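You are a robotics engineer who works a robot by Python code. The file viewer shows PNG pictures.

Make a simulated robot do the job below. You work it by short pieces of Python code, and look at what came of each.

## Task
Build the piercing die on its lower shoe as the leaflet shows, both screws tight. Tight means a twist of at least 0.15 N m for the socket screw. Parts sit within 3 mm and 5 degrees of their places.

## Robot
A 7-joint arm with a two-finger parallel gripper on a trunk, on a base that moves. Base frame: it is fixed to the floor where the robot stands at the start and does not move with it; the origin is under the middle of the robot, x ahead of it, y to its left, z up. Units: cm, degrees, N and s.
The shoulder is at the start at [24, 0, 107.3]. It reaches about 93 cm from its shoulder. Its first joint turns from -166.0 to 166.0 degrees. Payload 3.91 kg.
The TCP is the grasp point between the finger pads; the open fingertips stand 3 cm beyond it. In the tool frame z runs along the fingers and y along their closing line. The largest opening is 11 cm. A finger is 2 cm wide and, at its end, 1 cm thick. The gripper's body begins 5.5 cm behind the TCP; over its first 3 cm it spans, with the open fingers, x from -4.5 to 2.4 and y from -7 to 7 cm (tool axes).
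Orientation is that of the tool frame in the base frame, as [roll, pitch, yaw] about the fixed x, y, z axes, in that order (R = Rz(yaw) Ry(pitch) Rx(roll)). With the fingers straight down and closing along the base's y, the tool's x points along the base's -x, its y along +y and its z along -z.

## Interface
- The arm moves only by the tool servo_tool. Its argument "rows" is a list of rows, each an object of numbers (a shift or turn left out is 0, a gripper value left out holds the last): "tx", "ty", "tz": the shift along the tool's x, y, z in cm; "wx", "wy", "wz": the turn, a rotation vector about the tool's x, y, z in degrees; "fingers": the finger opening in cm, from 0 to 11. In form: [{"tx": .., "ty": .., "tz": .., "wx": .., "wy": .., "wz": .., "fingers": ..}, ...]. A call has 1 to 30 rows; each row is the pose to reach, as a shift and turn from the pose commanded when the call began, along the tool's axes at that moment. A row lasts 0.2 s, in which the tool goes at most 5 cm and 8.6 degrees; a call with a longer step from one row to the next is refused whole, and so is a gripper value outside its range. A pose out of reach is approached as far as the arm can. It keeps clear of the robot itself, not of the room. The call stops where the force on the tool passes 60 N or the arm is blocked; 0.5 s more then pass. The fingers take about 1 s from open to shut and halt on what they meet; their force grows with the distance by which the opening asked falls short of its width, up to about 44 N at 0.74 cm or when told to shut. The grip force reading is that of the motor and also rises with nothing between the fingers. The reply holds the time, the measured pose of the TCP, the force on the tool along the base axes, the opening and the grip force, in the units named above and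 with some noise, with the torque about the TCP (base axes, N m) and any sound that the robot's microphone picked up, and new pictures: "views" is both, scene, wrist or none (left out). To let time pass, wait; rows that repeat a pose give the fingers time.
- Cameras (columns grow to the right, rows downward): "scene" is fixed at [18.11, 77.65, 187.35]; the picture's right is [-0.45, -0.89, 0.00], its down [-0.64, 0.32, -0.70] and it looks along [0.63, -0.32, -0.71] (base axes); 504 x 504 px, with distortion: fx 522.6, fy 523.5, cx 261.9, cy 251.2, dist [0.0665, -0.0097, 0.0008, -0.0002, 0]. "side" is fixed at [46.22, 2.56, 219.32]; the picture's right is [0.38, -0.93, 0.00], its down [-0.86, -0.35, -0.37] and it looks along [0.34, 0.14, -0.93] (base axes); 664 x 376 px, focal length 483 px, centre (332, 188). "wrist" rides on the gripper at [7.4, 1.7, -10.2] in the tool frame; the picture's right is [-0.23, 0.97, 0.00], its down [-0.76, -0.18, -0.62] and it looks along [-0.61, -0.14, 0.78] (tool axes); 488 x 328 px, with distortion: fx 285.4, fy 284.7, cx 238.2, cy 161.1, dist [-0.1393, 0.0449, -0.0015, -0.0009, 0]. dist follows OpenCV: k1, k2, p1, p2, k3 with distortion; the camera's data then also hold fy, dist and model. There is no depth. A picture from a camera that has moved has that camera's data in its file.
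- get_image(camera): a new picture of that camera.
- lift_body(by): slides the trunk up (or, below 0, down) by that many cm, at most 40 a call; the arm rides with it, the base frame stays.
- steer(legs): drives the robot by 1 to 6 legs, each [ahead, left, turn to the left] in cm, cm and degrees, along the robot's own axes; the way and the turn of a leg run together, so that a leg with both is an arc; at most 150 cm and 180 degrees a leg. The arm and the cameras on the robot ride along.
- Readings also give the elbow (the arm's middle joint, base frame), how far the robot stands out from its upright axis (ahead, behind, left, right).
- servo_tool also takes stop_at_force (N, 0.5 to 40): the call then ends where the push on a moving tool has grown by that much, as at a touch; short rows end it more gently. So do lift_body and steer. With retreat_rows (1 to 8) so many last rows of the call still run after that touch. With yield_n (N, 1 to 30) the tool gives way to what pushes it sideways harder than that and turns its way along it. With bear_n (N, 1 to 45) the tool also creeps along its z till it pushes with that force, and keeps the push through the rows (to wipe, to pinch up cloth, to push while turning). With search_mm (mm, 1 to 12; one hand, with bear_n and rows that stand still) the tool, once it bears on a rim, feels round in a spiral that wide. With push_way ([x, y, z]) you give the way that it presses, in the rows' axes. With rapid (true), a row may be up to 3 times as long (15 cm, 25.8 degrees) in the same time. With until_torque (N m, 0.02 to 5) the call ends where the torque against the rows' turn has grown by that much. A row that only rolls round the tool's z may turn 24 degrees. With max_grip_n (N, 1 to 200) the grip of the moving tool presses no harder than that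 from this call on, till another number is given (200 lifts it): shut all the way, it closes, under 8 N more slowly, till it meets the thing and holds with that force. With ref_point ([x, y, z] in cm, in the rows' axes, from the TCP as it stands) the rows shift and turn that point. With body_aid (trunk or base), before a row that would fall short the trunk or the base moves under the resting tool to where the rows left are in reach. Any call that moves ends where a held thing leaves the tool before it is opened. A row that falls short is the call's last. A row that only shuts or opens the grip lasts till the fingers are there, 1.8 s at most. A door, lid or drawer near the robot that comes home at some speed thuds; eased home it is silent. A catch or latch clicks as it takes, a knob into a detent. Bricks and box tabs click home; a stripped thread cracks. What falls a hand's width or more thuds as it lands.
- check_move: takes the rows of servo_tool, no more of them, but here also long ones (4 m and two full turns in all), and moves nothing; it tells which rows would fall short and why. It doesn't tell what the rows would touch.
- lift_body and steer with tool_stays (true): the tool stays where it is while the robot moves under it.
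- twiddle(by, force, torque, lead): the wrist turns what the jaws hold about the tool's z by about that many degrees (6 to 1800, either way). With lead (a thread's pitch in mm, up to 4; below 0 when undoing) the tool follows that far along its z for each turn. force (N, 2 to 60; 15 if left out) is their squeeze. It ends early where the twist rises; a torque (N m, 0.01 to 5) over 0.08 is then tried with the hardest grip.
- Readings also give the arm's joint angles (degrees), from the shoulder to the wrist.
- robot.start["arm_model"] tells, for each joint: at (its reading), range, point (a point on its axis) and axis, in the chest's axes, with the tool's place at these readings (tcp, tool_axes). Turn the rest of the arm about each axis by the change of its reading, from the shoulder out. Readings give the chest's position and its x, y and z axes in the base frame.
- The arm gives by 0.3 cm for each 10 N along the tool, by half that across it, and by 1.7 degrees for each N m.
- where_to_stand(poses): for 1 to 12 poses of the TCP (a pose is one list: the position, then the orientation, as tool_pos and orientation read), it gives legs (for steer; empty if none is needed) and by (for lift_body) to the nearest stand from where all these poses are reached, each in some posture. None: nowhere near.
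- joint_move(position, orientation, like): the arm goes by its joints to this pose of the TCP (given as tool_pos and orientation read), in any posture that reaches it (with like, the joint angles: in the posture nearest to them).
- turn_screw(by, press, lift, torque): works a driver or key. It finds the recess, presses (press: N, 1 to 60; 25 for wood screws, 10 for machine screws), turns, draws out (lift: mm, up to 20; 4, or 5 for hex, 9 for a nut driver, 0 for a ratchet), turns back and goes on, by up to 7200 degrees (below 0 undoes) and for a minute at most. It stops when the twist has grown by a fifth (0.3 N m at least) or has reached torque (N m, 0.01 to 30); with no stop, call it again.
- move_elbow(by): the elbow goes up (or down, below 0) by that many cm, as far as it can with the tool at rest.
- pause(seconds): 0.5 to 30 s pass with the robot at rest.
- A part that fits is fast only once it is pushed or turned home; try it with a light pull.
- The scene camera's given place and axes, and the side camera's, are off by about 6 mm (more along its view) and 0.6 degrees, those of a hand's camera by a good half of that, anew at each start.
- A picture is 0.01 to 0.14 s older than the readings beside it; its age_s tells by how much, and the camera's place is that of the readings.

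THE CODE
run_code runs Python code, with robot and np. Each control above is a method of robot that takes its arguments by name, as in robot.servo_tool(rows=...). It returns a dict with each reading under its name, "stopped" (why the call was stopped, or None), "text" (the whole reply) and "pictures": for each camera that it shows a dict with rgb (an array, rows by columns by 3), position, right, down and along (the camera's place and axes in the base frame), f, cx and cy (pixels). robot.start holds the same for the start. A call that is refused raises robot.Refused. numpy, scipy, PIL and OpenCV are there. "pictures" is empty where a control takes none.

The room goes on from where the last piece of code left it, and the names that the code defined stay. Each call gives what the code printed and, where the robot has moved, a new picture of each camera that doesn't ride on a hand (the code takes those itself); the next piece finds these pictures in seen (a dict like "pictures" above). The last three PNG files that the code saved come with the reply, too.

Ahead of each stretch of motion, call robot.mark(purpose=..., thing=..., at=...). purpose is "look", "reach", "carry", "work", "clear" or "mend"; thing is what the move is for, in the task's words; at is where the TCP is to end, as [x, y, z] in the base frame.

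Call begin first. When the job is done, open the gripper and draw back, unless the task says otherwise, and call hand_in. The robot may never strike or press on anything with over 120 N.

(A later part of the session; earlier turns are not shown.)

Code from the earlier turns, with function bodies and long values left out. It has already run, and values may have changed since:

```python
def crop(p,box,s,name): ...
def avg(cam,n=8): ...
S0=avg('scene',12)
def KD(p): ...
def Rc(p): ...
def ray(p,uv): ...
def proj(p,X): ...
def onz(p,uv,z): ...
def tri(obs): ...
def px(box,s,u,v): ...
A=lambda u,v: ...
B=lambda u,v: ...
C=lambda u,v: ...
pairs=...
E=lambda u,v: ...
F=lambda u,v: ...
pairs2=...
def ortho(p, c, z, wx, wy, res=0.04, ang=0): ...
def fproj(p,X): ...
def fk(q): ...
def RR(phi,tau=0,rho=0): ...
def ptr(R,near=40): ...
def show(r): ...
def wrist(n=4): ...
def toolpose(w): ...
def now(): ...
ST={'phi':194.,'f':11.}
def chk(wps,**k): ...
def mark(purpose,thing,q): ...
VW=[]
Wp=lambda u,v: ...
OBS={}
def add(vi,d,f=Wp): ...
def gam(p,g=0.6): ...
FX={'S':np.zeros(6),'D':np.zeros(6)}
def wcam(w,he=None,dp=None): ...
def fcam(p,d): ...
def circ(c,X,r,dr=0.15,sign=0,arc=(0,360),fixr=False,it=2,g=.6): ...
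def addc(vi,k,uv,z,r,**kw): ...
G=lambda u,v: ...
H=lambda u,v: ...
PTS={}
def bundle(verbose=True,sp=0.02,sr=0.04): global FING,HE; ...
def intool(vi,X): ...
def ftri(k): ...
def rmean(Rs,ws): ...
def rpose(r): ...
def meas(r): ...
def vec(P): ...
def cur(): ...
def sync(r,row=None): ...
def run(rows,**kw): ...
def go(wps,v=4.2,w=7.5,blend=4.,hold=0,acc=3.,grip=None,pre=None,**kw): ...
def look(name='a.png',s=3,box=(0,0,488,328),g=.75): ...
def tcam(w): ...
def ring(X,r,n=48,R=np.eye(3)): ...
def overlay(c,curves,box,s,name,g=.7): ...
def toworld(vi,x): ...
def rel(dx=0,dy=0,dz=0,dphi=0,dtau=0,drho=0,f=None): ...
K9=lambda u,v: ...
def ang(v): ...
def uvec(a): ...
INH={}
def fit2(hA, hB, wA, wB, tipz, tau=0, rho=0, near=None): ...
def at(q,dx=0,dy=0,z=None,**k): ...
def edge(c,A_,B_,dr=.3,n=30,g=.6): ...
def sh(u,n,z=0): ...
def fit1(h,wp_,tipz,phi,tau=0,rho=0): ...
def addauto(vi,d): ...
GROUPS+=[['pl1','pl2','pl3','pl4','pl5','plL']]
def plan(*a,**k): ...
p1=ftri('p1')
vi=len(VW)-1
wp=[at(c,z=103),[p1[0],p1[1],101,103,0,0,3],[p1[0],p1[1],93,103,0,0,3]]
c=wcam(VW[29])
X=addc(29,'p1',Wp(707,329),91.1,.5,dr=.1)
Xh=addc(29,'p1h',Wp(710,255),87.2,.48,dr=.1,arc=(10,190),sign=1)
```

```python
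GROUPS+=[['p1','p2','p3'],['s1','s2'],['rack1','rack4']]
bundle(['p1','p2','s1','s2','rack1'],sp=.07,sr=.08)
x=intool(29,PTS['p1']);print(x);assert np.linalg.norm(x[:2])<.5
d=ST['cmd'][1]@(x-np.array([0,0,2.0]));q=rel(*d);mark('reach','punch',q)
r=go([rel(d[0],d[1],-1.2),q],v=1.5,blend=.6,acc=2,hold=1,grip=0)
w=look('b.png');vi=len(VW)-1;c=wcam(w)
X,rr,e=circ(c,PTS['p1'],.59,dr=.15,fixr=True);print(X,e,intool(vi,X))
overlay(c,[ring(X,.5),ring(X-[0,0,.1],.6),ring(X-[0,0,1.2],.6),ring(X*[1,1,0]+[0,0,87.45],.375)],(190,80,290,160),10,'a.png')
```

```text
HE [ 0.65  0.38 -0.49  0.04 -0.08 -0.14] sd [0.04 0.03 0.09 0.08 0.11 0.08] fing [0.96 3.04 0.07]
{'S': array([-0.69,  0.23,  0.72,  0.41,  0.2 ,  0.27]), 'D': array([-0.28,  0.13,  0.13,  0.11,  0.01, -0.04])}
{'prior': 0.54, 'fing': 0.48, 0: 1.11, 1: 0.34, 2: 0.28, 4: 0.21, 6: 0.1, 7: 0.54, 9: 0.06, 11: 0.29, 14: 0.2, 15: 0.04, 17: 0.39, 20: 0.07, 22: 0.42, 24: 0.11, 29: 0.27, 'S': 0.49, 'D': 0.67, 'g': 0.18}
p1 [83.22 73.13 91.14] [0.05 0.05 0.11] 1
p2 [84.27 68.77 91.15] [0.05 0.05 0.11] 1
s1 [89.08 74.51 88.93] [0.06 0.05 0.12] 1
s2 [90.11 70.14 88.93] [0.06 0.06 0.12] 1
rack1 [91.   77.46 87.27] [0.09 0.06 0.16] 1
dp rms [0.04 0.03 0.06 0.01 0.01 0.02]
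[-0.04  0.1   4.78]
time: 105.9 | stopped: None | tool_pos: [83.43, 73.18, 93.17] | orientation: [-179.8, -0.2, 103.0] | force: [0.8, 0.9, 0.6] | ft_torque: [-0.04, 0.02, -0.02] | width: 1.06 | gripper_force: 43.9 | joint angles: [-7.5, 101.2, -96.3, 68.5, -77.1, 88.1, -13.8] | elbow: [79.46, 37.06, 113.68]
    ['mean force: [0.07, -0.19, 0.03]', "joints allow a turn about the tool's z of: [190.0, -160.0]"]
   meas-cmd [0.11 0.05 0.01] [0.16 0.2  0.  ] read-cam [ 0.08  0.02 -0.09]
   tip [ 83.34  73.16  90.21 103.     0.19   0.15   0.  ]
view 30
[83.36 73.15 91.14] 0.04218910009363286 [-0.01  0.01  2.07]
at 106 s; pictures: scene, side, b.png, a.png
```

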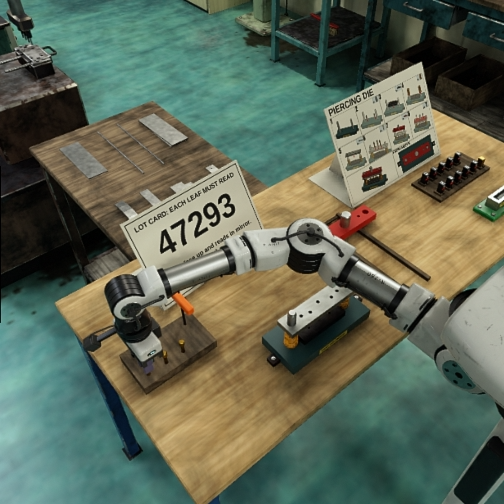

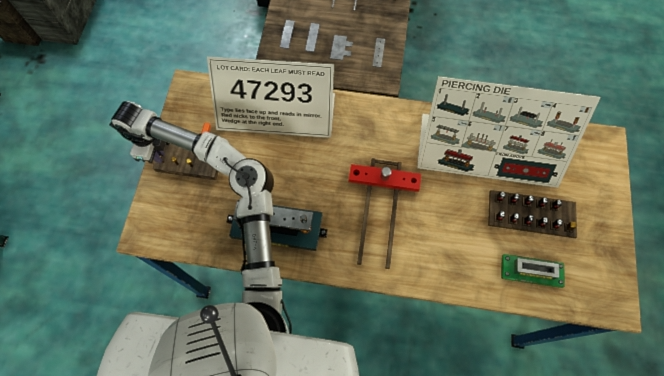

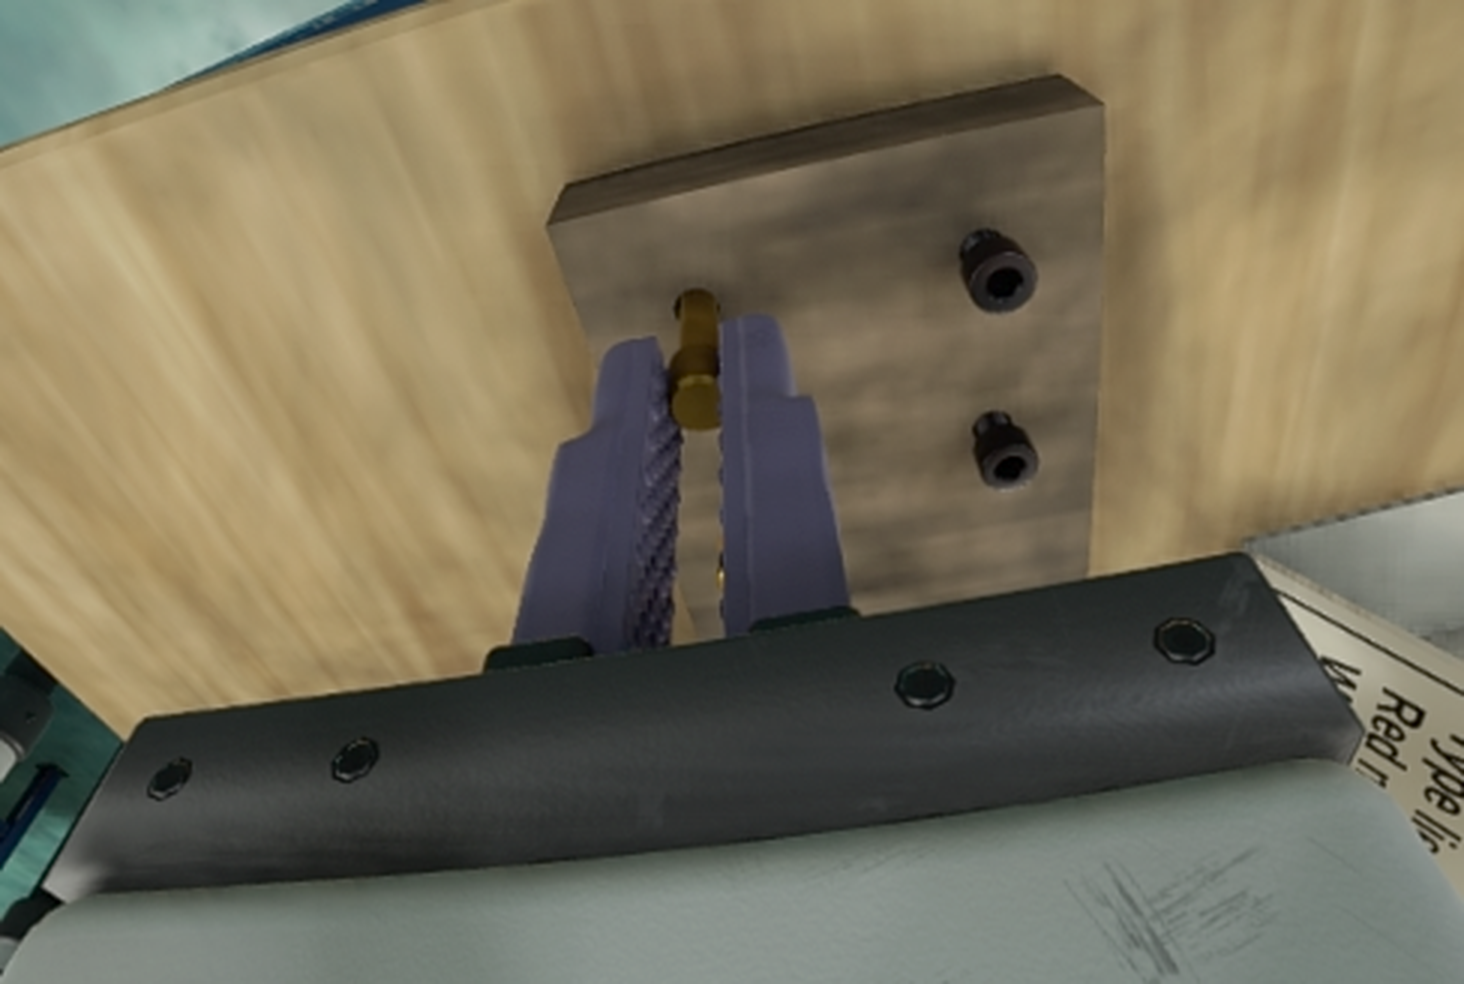

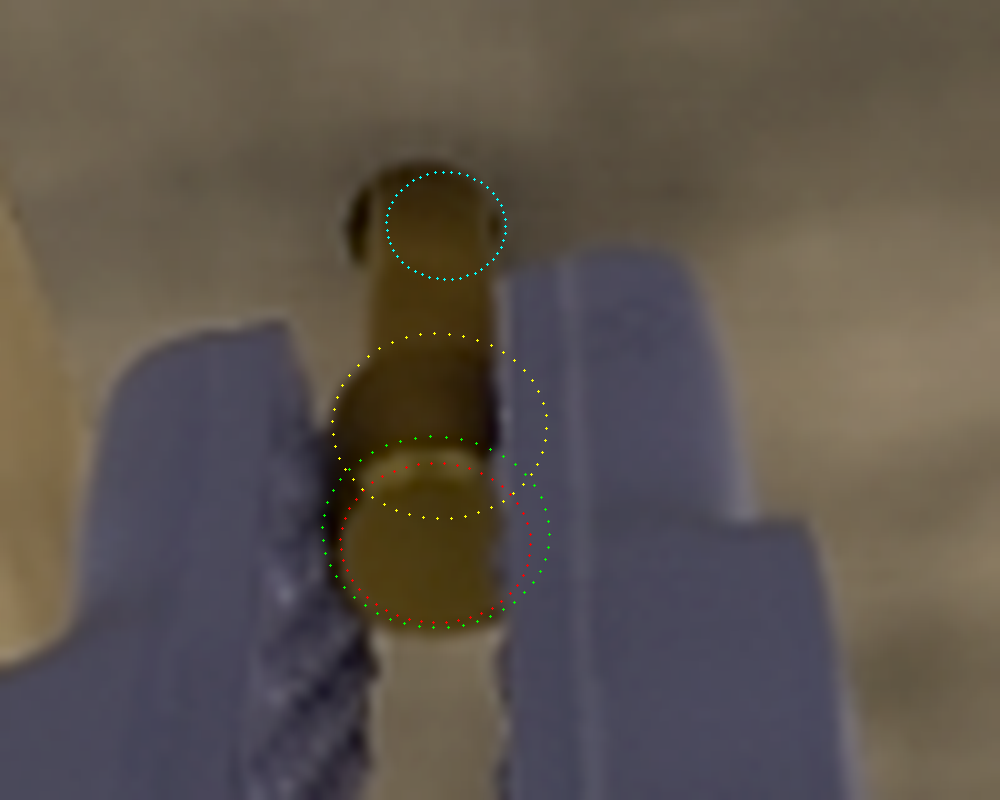

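```python
PH={k:onz(wcam(VW[28]),OBS[k][0][1],95.02) for k in ['hsL','h1','h2','h3','hsR']}
q=fit1(np.array([.05,-.03,8]),PH['h1'],100.9,103);c=cur();mark('carry','punch',at(q,z=95.3))
r=go([at(c,z=102),at(q,0,7,106),at(q,z=106),q],blend=[5,3,2.5],hold=1)
w=look('b.png');vi=len(VW)-1
crop(gam(w),(190,50,290,160),9,'a.png')
crop(avg('scene'),(270,250,350,350),9,'c.png')
```

```text
time: 109.4 | stopped: None | tool_pos: [77.0, 36.45, 103.77] | orientation: [-179.9, -0.2, 103.0] | force: [0.3, 0.6, -0.4] | ft_torque: [0.06, 0.0, -0.02] | width: 1.06 | gripper_force: 44.3 | joint angles: [55.3, 105.4, -66.9, 129.6, -63.1, 96.8, -9.7] | elbow: [75.91, 0.9, 118.17]
    ["joints allow a turn about the tool's z of: [190.0, -170.0]"]
   meas-cmd [-0.12 -0.03 -0.12] [0.16 0.15 0.02] read-cam [ 0.09  0.15 -0.02]
   tip [ 76.99  36.39 100.82 103.02   0.15   0.09   0.  ]
view 31
at 109 s; pictures: scene, side, b.png, a.png, c.png
```

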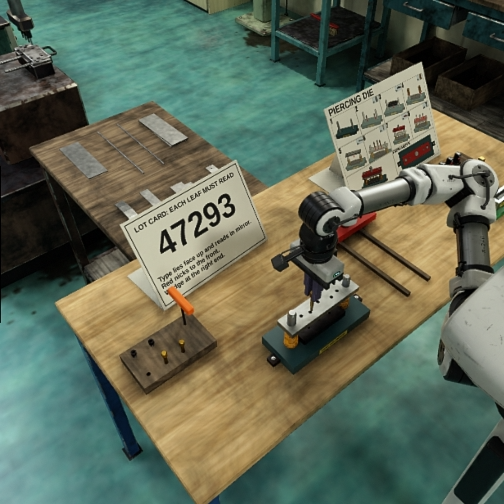

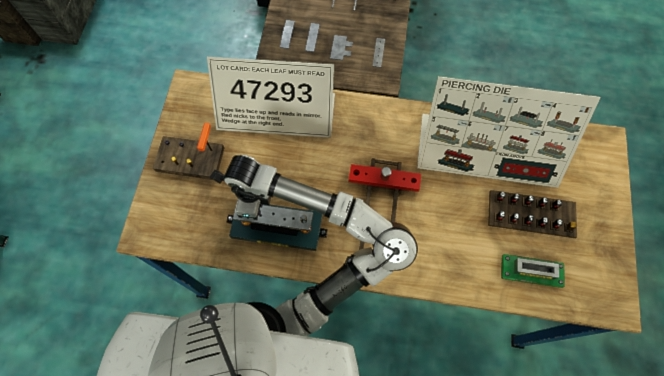

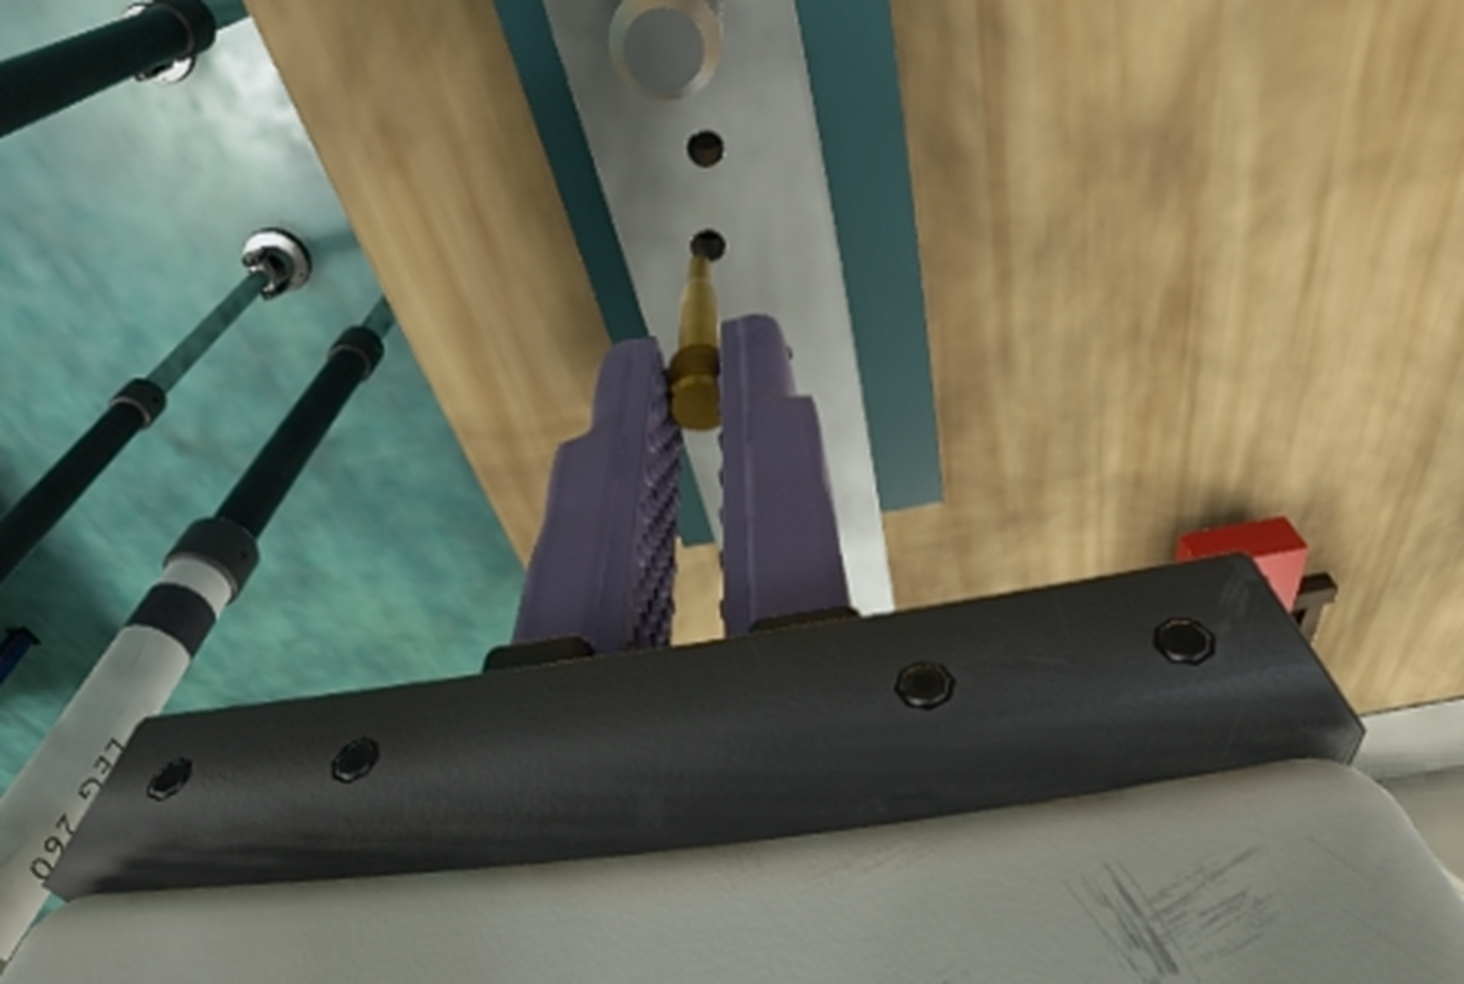

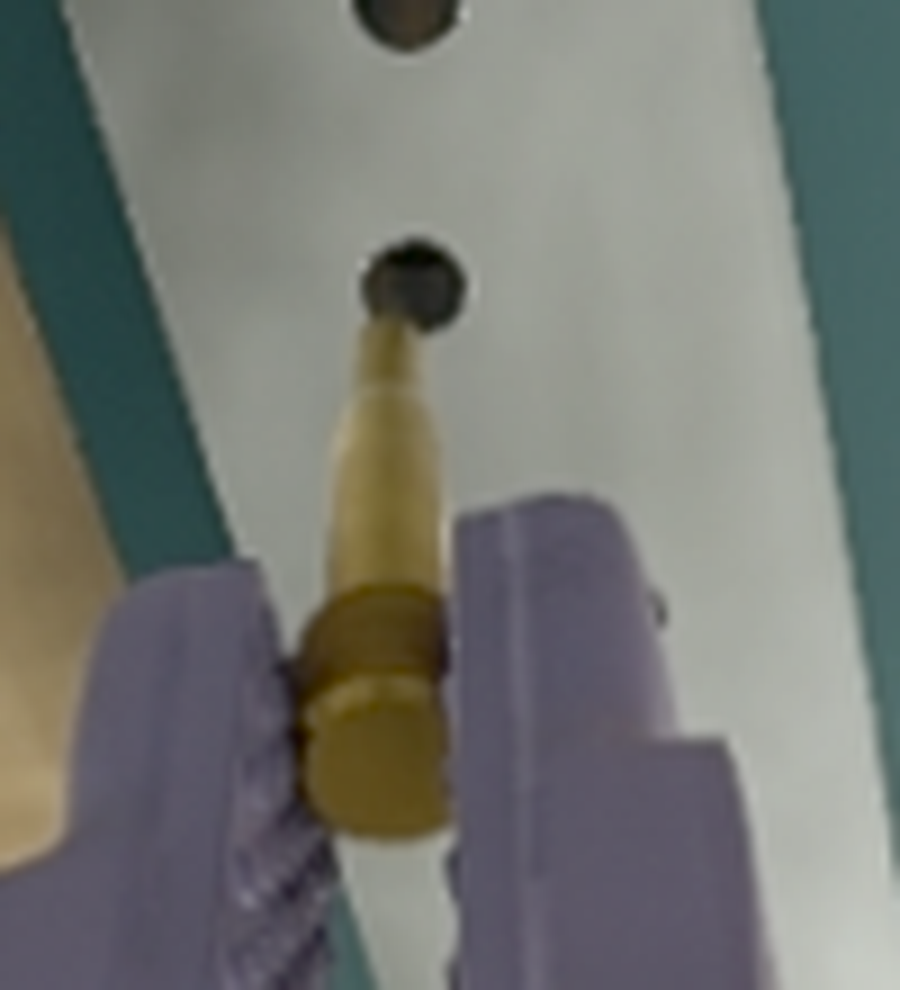

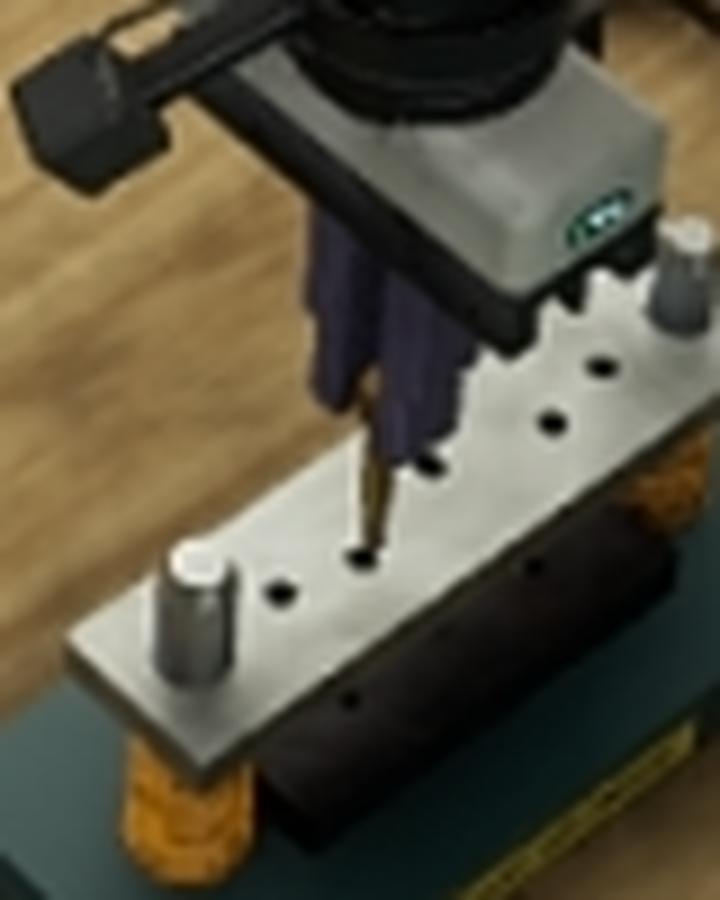

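```python
L9=lambda u,v:px((190,50),9,u,v)
addc(31,'h1',L9(415,286),95.02,.41,sign=1,dr=.1);addc(31,'hsL',Wp(705,148),95.02,.41,sign=1,dr=.1);addauto(31,{'pilL':(662,47)});add(31,{'shoeBR':(943,501)})
add(28,{'shoeFR':(634,617)})
addc(30,'s1',Wp(1004,283),88.9,.66,dr=.1,arc=(-200,20),fixr=True);addc(30,'s2',Wp(1009,466),88.9,.66,dr=.1,arc=(-200,20),fixr=True);add(30,{'rack1':(1105,103),'rack4':(546,225)})
GROUPS+=[['h1','h2','h3','hsL','hsR']]
bundle(['h1','hsL','pilL','s1','s2'],sp=.07,sr=.08)
c=wcam(VW[31]);print(intool(31,PTS['h1']))
for z in (7.5,7.9,8.2): print(onz(tcam(VW[31]),L9(390,343),z))
Sc=fcam(S0,FX['S']);hs=fproj(Sc,PTS['h1'])[0];print((hs-[270,250]+.5)*9)
X,e=tri([(c,L9(390,343)),(Sc,hs+np.array([10,-13])/9)]);print(X,e,intool(31,X))
```

```text
31 h1 [77.07 36.48 95.02] r 0.403 e 0.014 moved [-0.01 -0.03]
31 hsL [77.03 38.8  95.02] r 0.402 e 0.005 moved [ 0.   -0.02]
31 pilL [76.38 41.61 98.69] r 0.697 e 0.004 moved [ 0.02 -0.05]
30 s1 [89.09 74.47 88.9 ] r 0.660 e 0.005 moved [-0.02  0.02]
30 s2 [90.11 70.1  88.9 ] r 0.660 e 0.015 moved [-0.01  0.02]
HE [ 0.65  0.38 -0.52  0.04 -0.04 -0.15] sd [0.04 0.03 0.08 0.08 0.11 0.07] fing [0.96 3.03 0.08]
{'S': array([-0.67,  0.19,  0.8 ,  0.42,  0.21,  0.29]), 'D': array([-0.24,  0.07,  0.16,  0.13,  0.02, -0.02])}
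{'prior': 0.54, 'fing': 0.46, 0: 1.1, 1: 0.34, 2: 0.29, 4: 0.23, 6: 0.1, 7: 0.51, 9: 0.07, 11: 0.3, 14: 0.2, 15: 0.04, 17: 0.41, 20: 0.07, 22: 0.42, 24: 0.1, 28: 0.38, 29: 0.23, 30: 0.34, 31: 0.29, 'S': 0.5, 'D': 0.69, 'g': 0.18}
pilL [76.34 41.68 98.72] [0.03 0.03 0.09] 4
hsL [76.98 38.83 94.88] [0.03 0.11 0.39] 2
h1 [77.02 36.47 94.88] [0.03 0.17 0.39] 2
s1 [89.08 74.51 88.97] [0.05 0.05 0.11] 2
s2 [90.1  70.14 88.96] [0.05 0.05 0.11] 2
dp rms [0.04 0.03 0.05 0.01 0.01 0.02]
[-0.01  0.08  8.95]
[ 0.2  -0.03  7.5 ]
[ 0.03 -0.08  7.9 ]
[-0.1  -0.12  8.2 ]
[366.14 563.61]
[76.84 36.32 95.53] 0.018887285918456193 [-0.12 -0.12  8.3 ]
at 109 s; pictures: none, as the robot has not moved
```

```python
def relt(x,y,z,**k):
    d=ST['cmd'][1]@np.array([x,y,0.]);return rel(d[0],d[1],-z,**k)
r=go([relt(.05,.17,.25),relt(.06,.14,2.5),relt(.06,.1,5.85)],v=.45,blend=.2,acc=2,stop_at_force=7)
w=look('a.png',box=(170,50,310,170),s=7)
crop(avg('scene'),(270,270,360,360),9,'c.png')
```

```text
time: 112.6 | stopped: None | tool_pos: [77.16, 36.52, 98.22] | orientation: [-179.9, -0.2, 102.9] | force: [-1.2, 0.6, 4.8] | ft_torque: [-0.03, -0.02, 0.03] | width: 1.06 | gripper_force: 44.1 | joint angles: [55.1, 102.0, -74.5, 133.3, -70.6, 92.5, -8.6] | elbow: [76.71, 0.51, 115.73]
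    ["joints allow a turn about the tool's z of: [190.0, -170.0]"]
   meas-cmd [-0.04  0.01  0.22] [ 0.09  0.08 -0.06] read-cam [ 0.14  0.07 -0.04]
   tip [ 77.1   36.49  95.16 102.96   0.12   0.07   0.  ]
view 32
at 113 s; pictures: scene, side, a.png, c.png
```

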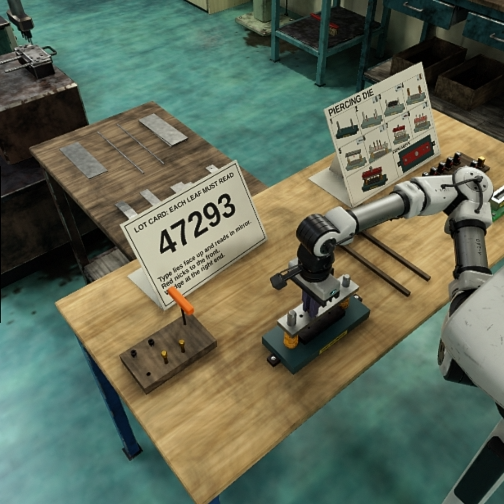

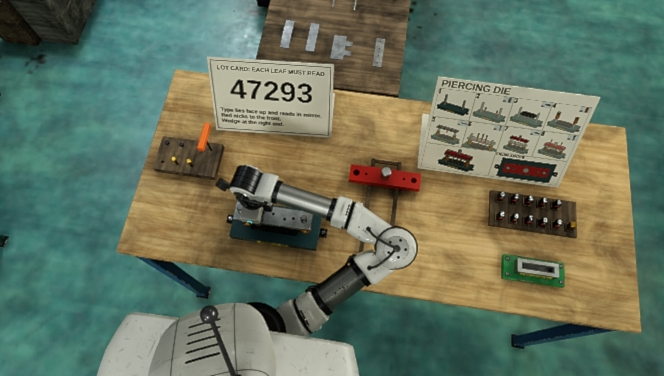

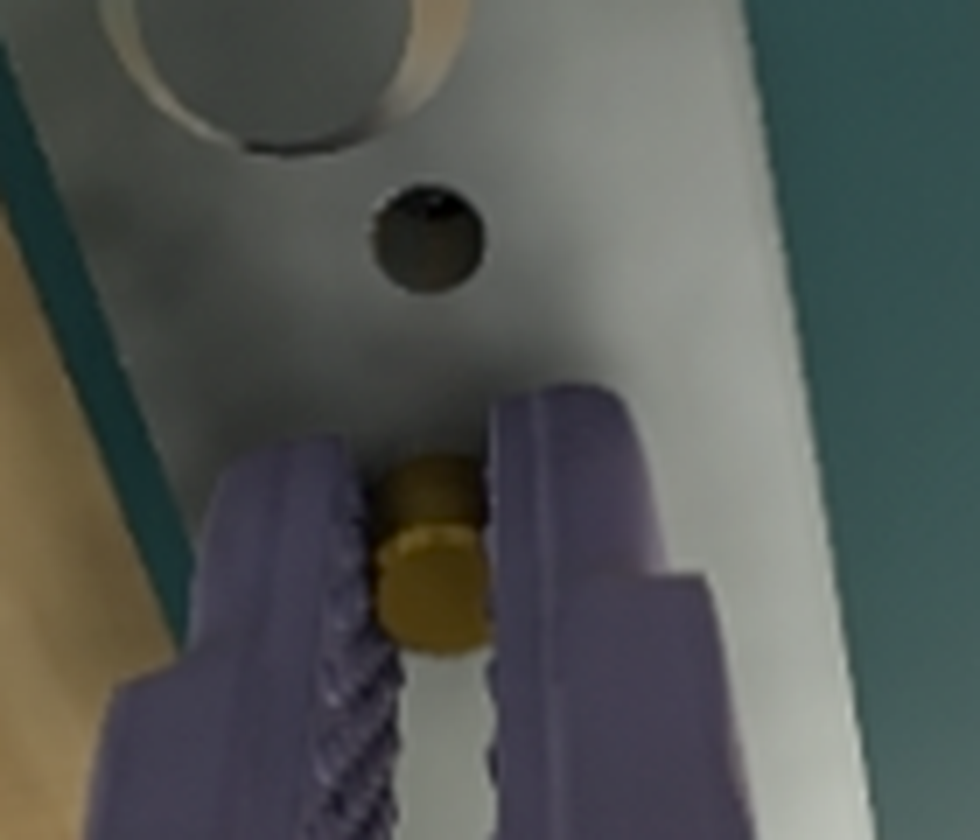

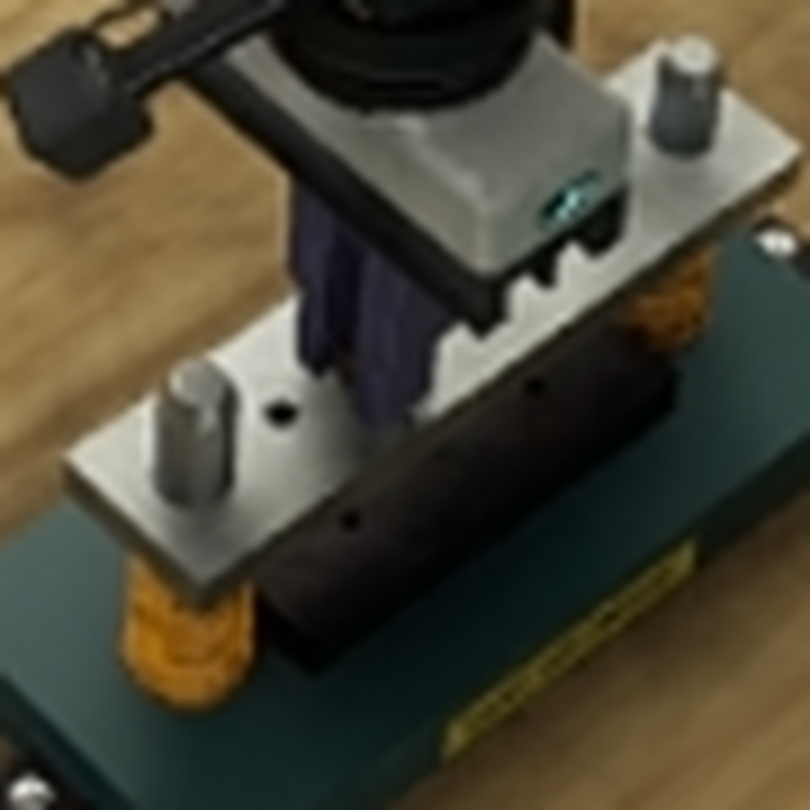

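```python
addc(32,'hsL',px((170,50),7,429,240),94.95,.41,sign=1,dr=.1)
c=cur();mark('clear','punch',c)
run([{'fingers':2.4}])
w=look('b.png',box=(170,50,310,170),s=6)
p=PTS['p2'];q=np.array([p[0],p[1],90.2,103,0,0,2.6]);mark('reach','second punch',q)
c=cur()
r=go([at(c,z=102.5),at(q,z=101.5),q],blend=[2.5,4],hold=1)
w=look();vi=len(VW)-1;c=wcam(w)
X,rr,e=circ(c,PTS['p2'],.59,dr=.2,fixr=True);print(X,e,intool(vi,X))
```

```text
32 hsL [77.   38.78 94.95] r 0.414 e 0.005 moved [-0.01 -0.01]
time: 113.8 | stopped: None | tool_pos: [77.16, 36.52, 98.23] | orientation: [-179.9, -0.2, 102.9] | force: [0.3, 0.5, 0.2] | ft_torque: [0.0, 0.03, 0.0] | width: 2.42 | gripper_force: 0.1 | joint angles: [55.1, 102.1, -74.5, 133.3, -70.4, 92.5, -8.6] | elbow: [76.3, 0.44, 115.94]
    ['mean force: [-0.28, 0.18, 0.01]', "joints allow a turn about the tool's z of: [190.0, -170.0]"]
   meas-cmd [-0.03  0.    0.17] [ 0.05  0.09 -0.04] read-cam [ 0.13  0.08 -0.04]
   tip [ 77.1   36.48  95.19 102.96   0.11   0.1    2.4 ]
view 33
time: 117.2 | stopped: None | tool_pos: [84.33, 68.78, 93.04] | orientation: [-179.8, -0.2, 102.9] | force: [-0.2, 0.0, 0.9] | ft_torque: [-0.02, -0.01, 0.02] | width: 2.42 | gripper_force: 0.0 | joint angles: [0.3, 101.4, -94.8, 77.8, -77.7, 87.6, -12.1] | elbow: [81.35, 32.86, 114.11]
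    ["joints allow a turn about the tool's z of: [190.0, -160.0]"]
   meas-cmd [-0.02 -0.02 -0.13] [ 0.13  0.24 -0.11] read-cam [ 0.17  0.07 -0.07]
   tip [ 84.24  68.76  90.12 102.91   0.14   0.16   2.6 ]
view 34
[84.27 68.68 91.18] 0.00987849015358988 [-0.08  0.01  1.93]
at 117 s; pictures: scene, side, b.png, a.png
```

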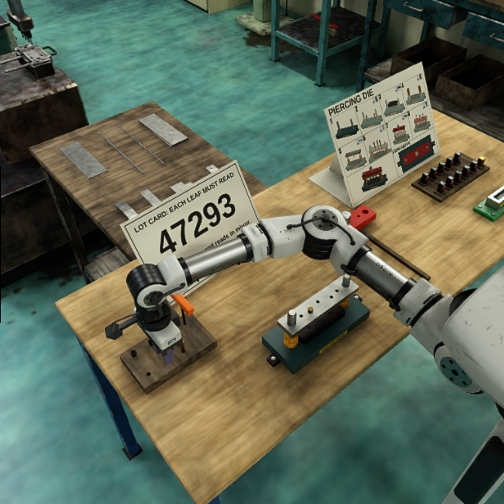

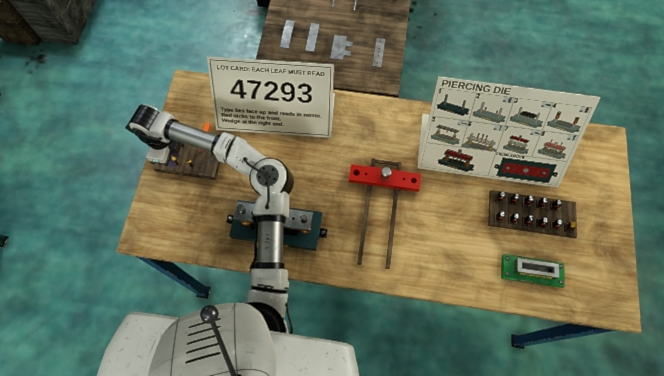

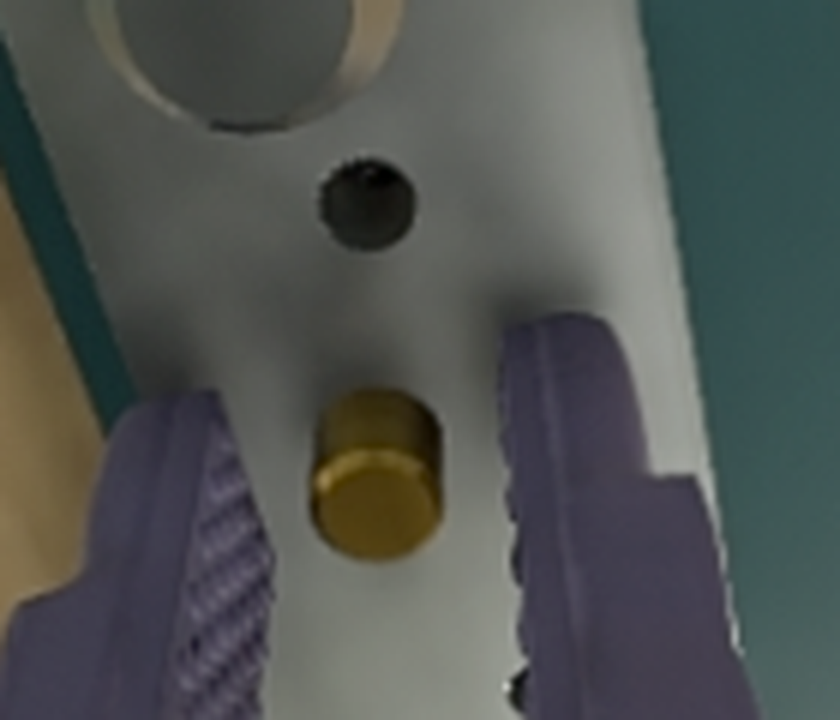

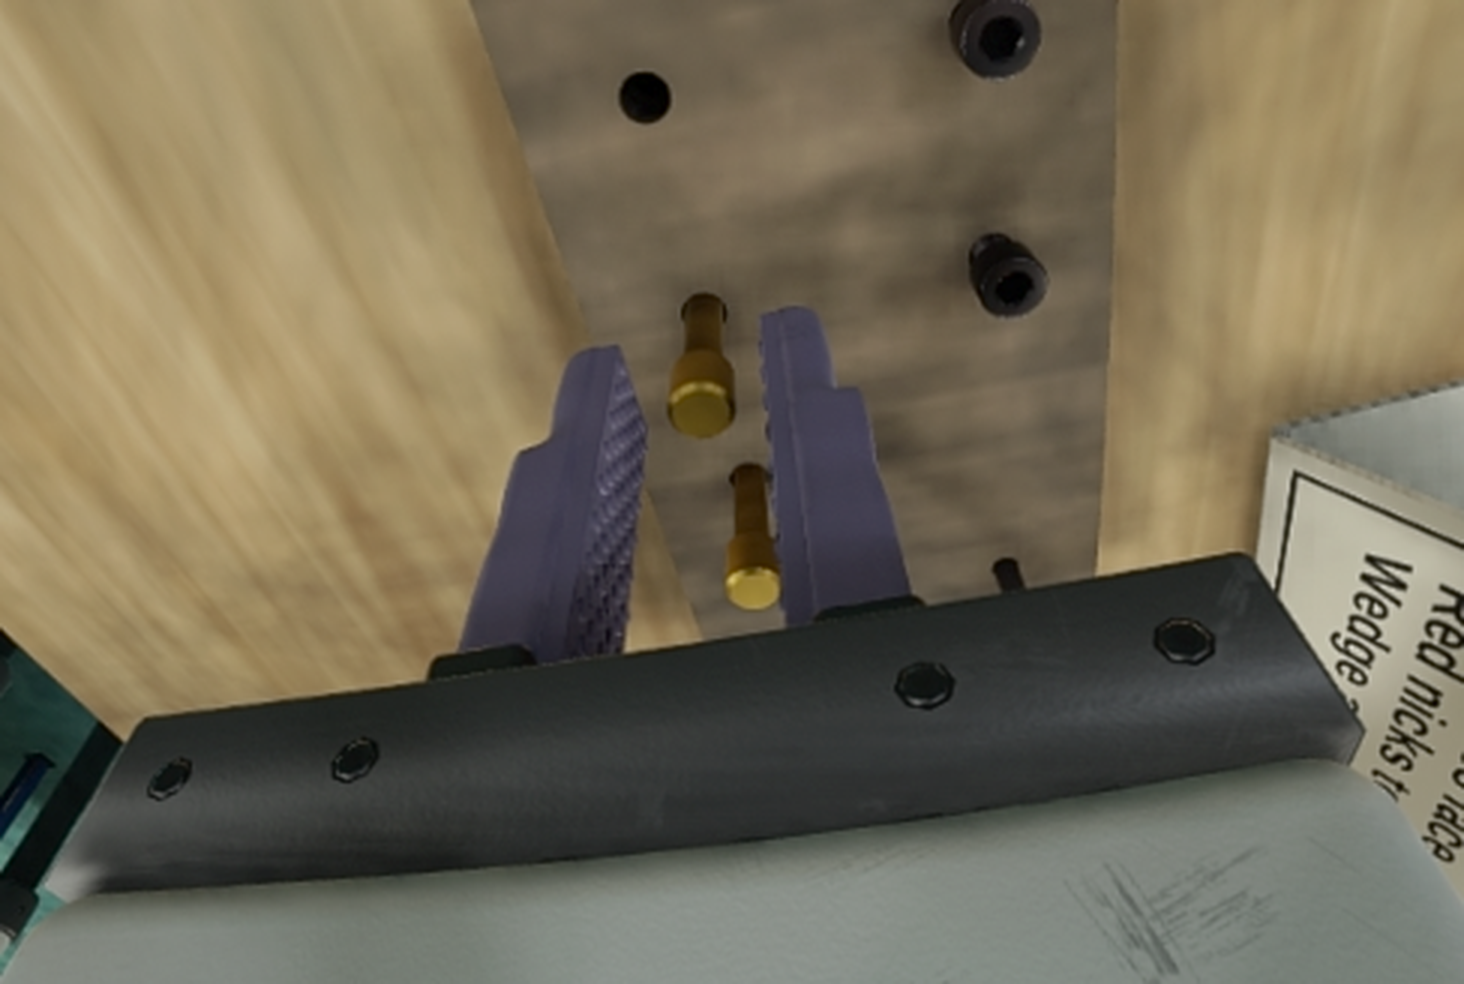

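```python
addc(34,'p2',PTS['p2'],0,.59,dr=.15,fixr=True);addc(34,'p3',Wp(752,588),91.15,.59,dr=.1,fixr=True)
addc(34,'s2',Wp(1011,286),88.95,.66,dr=.1,arc=(-200,20),fixr=True);addc(34,'p1h',Wp(645,97),87.4,.48,sign=1,dr=.1)
PH={k:onz(wcam(VW[28]),OBS[k][0][1],94.95) for k in ['hsL','h1','h2','h3','hsR']};print(PH)
r=run([{'fingers':0}]);assert .95<r['width']<1.25
q=fit1(np.array([-.05,-.06,8]),PH['h2'],100.8,103);c=cur();mark('carry','second punch',at(q,z=95.1))
r=go([at(c,z=102.5),at(q,0,10,106),at(q,z=106),q],blend=[5,3,2.5],hold=1)
w=look('b.png');vi=len(VW)-1
crop(gam(w),(190,50,290,160),9,'a.png')
```

```text
34 p2 [84.27 68.68 91.18] r 0.590 e 0.008 moved [ 0.01 -0.09]
34 p3 [85.3  64.25 91.15] r 0.590 e 0.017 moved [0.03 0.01]
34 s2 [90.16 70.05 88.95] r 0.660 e 0.010 moved [ 0.05 -0.  ]
34 p1h [83.22 73.05 87.4 ] r 0.463 e 0.005 moved [-0.01 -0.01]
{'hsL': array([76.99, 38.84, 94.95]), 'h1': array([77.03, 36.5 , 94.95]), 'h2': array([78.78, 33.46, 94.95]), 'h3': array([78.58, 29.96, 94.95]), 'hsR': array([79.59, 27.86, 94.95])}
time: 117.9 | stopped: None | tool_pos: [84.33, 68.78, 93.03] | orientation: [-179.8, -0.2, 102.9] | force: [-0.2, 0.5, 0.1] | ft_torque: [0.0, -0.02, 0.0] | width: 1.06 | gripper_force: 44.5 | joint angles: [0.3, 101.4, -94.8, 77.8, -77.7, 87.6, -12.1] | elbow: [81.35, 32.86, 114.11]
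    ['mean force: [-0.16, -0.09, -0.04]', "joints allow a turn about the tool's z of: [190.0, -160.0]"]
   meas-cmd [-0.01 -0.02 -0.11] [ 0.1   0.19 -0.09] read-cam [ 0.17  0.07 -0.07]
   tip [ 84.24  68.76  90.1  102.91   0.15   0.17   0.  ]
time: 121.6 | stopped: None | tool_pos: [78.92, 33.41, 103.78] | orientation: [180.0, 0.0, 103.0] | force: [-0.5, 0.2, -0.2] | ft_torque: [0.01, 0.02, 0.0] | width: 1.06 | gripper_force: 44.0 | joint angles: [59.7, 103.4, -66.5, 128.8, -64.5, 99.0, -15.0] | elbow: [74.55, -1.68, 117.12]
    ["joints allow a turn about the tool's z of: [190.0, -160.0]"]
   meas-cmd [ 0.01 -0.09 -0.11] [-0.01  0.03  0.03] read-cam [ 0.16 -0.03  0.18]
   tip [ 78.84  33.46 100.73 103.02  -0.     0.03   0.  ]
view 35
at 122 s; pictures: scene, side, b.png, a.png
```

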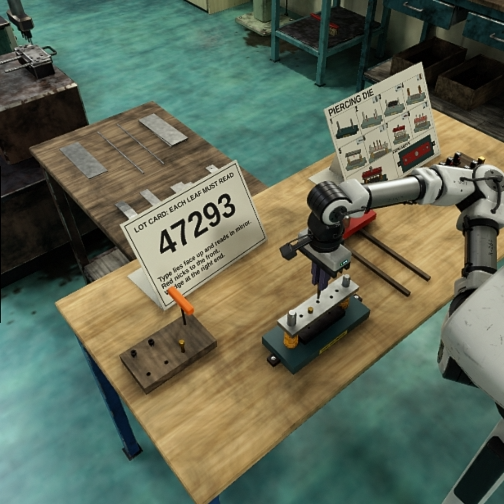

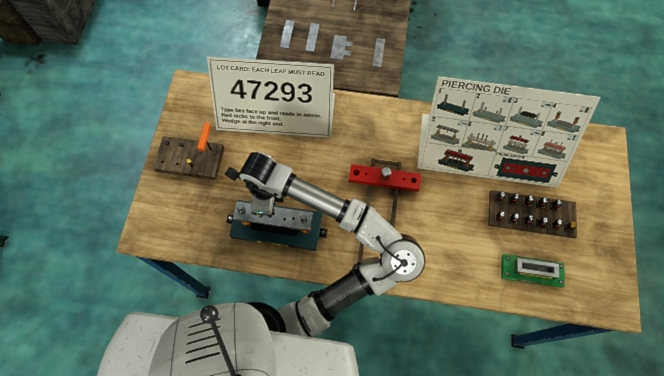

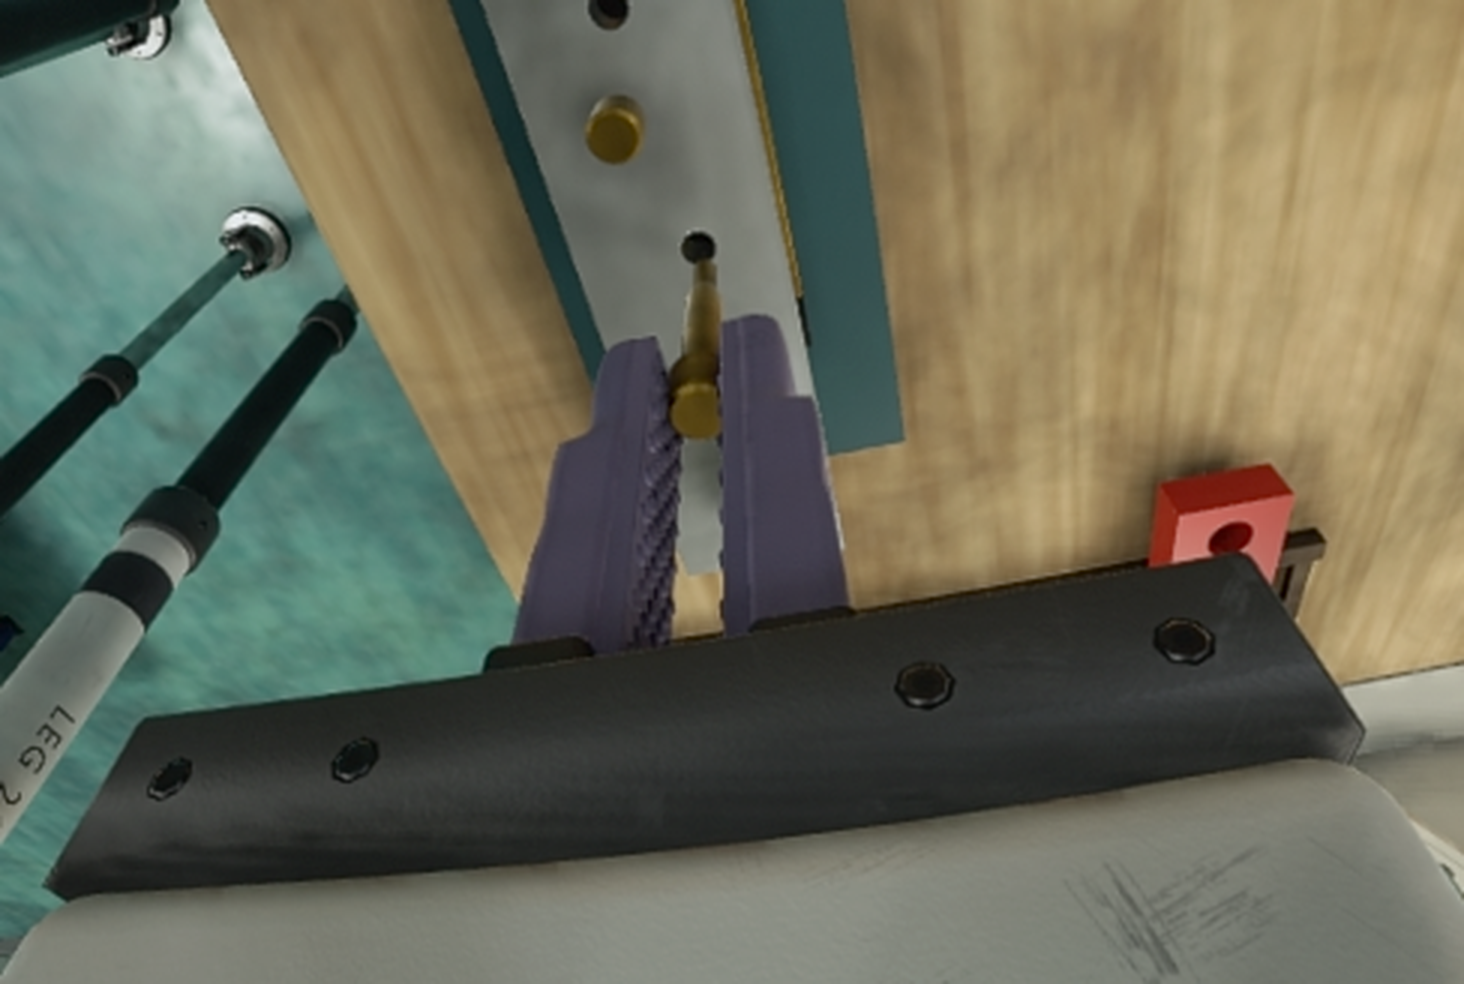

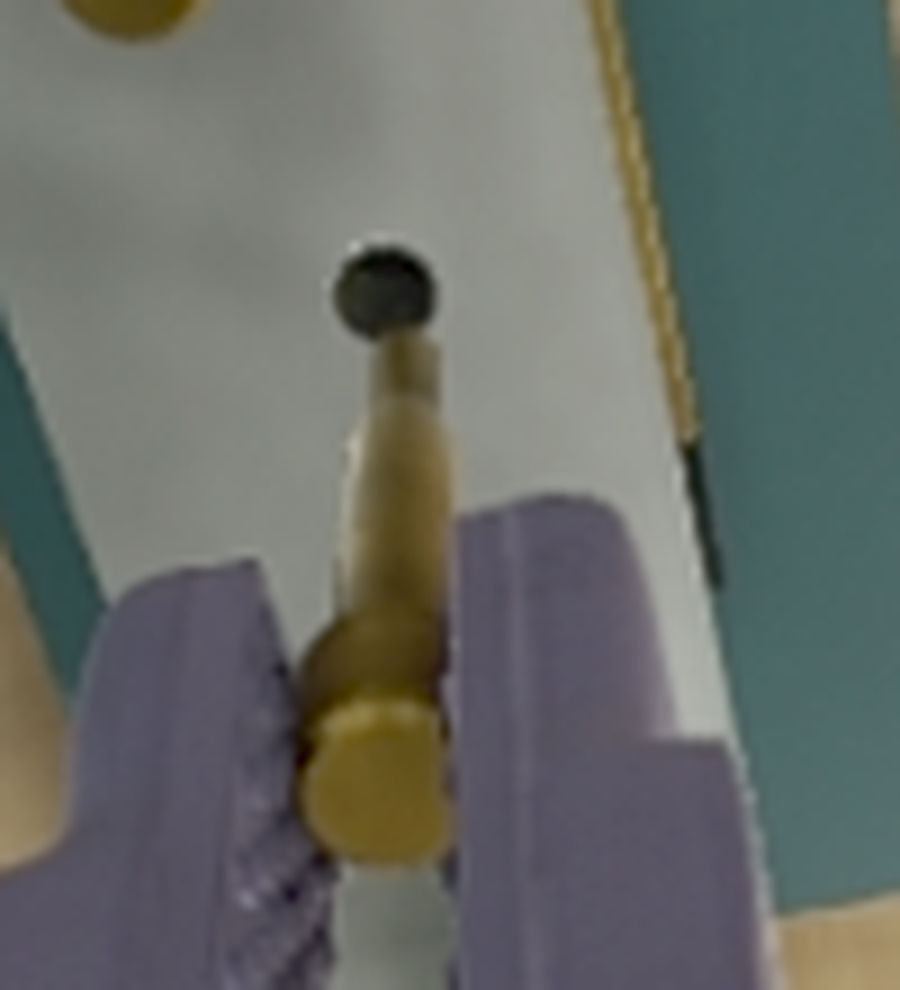

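```python
X=addc(35,'h2',L9(385,292),94.95,.41,sign=1,dr=.1);h=intool(35,X)
tp=onz(tcam(VW[35]),L9(405,355),7.9);hd=np.array([-.08,0,0]);print(h,tp)
e1=h-tp;e2=h-hd;assert np.linalg.norm(e1[:2])<.3
r=go([relt(e1[0],e1[1],.25),relt(e2[0],e2[1],h[2]-3.13+.2)],v=.45,blend=.2,acc=2,stop_at_force=7)
w=look('a.png',box=(170,50,310,170),s=7)
```

```text
35 h2 [78.69 33.49 94.95] r 0.400 e 0.005 moved [-0.01 -0.03]
[ 0.06 -0.14  8.78] [-0.09  0.01  7.9 ]
time: 125.4 | stopped: stopped in row 15: the force on the tool changed by as much as was asked; the commanded pose now lies on the row's line, as far along as the tool got | tool_pos: [78.83, 33.73, 98.29] | orientation: [180.0, 0.0, 103.0] | force: [0.2, -0.1, 0.4] | ft_torque: [0.01, -0.02, -0.03] | width: 1.06 | gripper_force: 44.2 | joint angles: [59.9, 100.0, -73.8, 132.9, -71.6, 94.7, -13.7] | elbow: [74.75, -2.09, 114.49]
    ["joints allow a turn about the tool's z of: [190.0, -160.0]", "stopped in row 15: the force on the tool changed by as much as was asked; the commanded pose now lies on the row's line, as far along as the tool got"]
   tip [ 78.75  33.68  95.21 103.04   0.03   0.02   0.  ]
view 36
at 125 s; pictures: scene, side, a.png
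```

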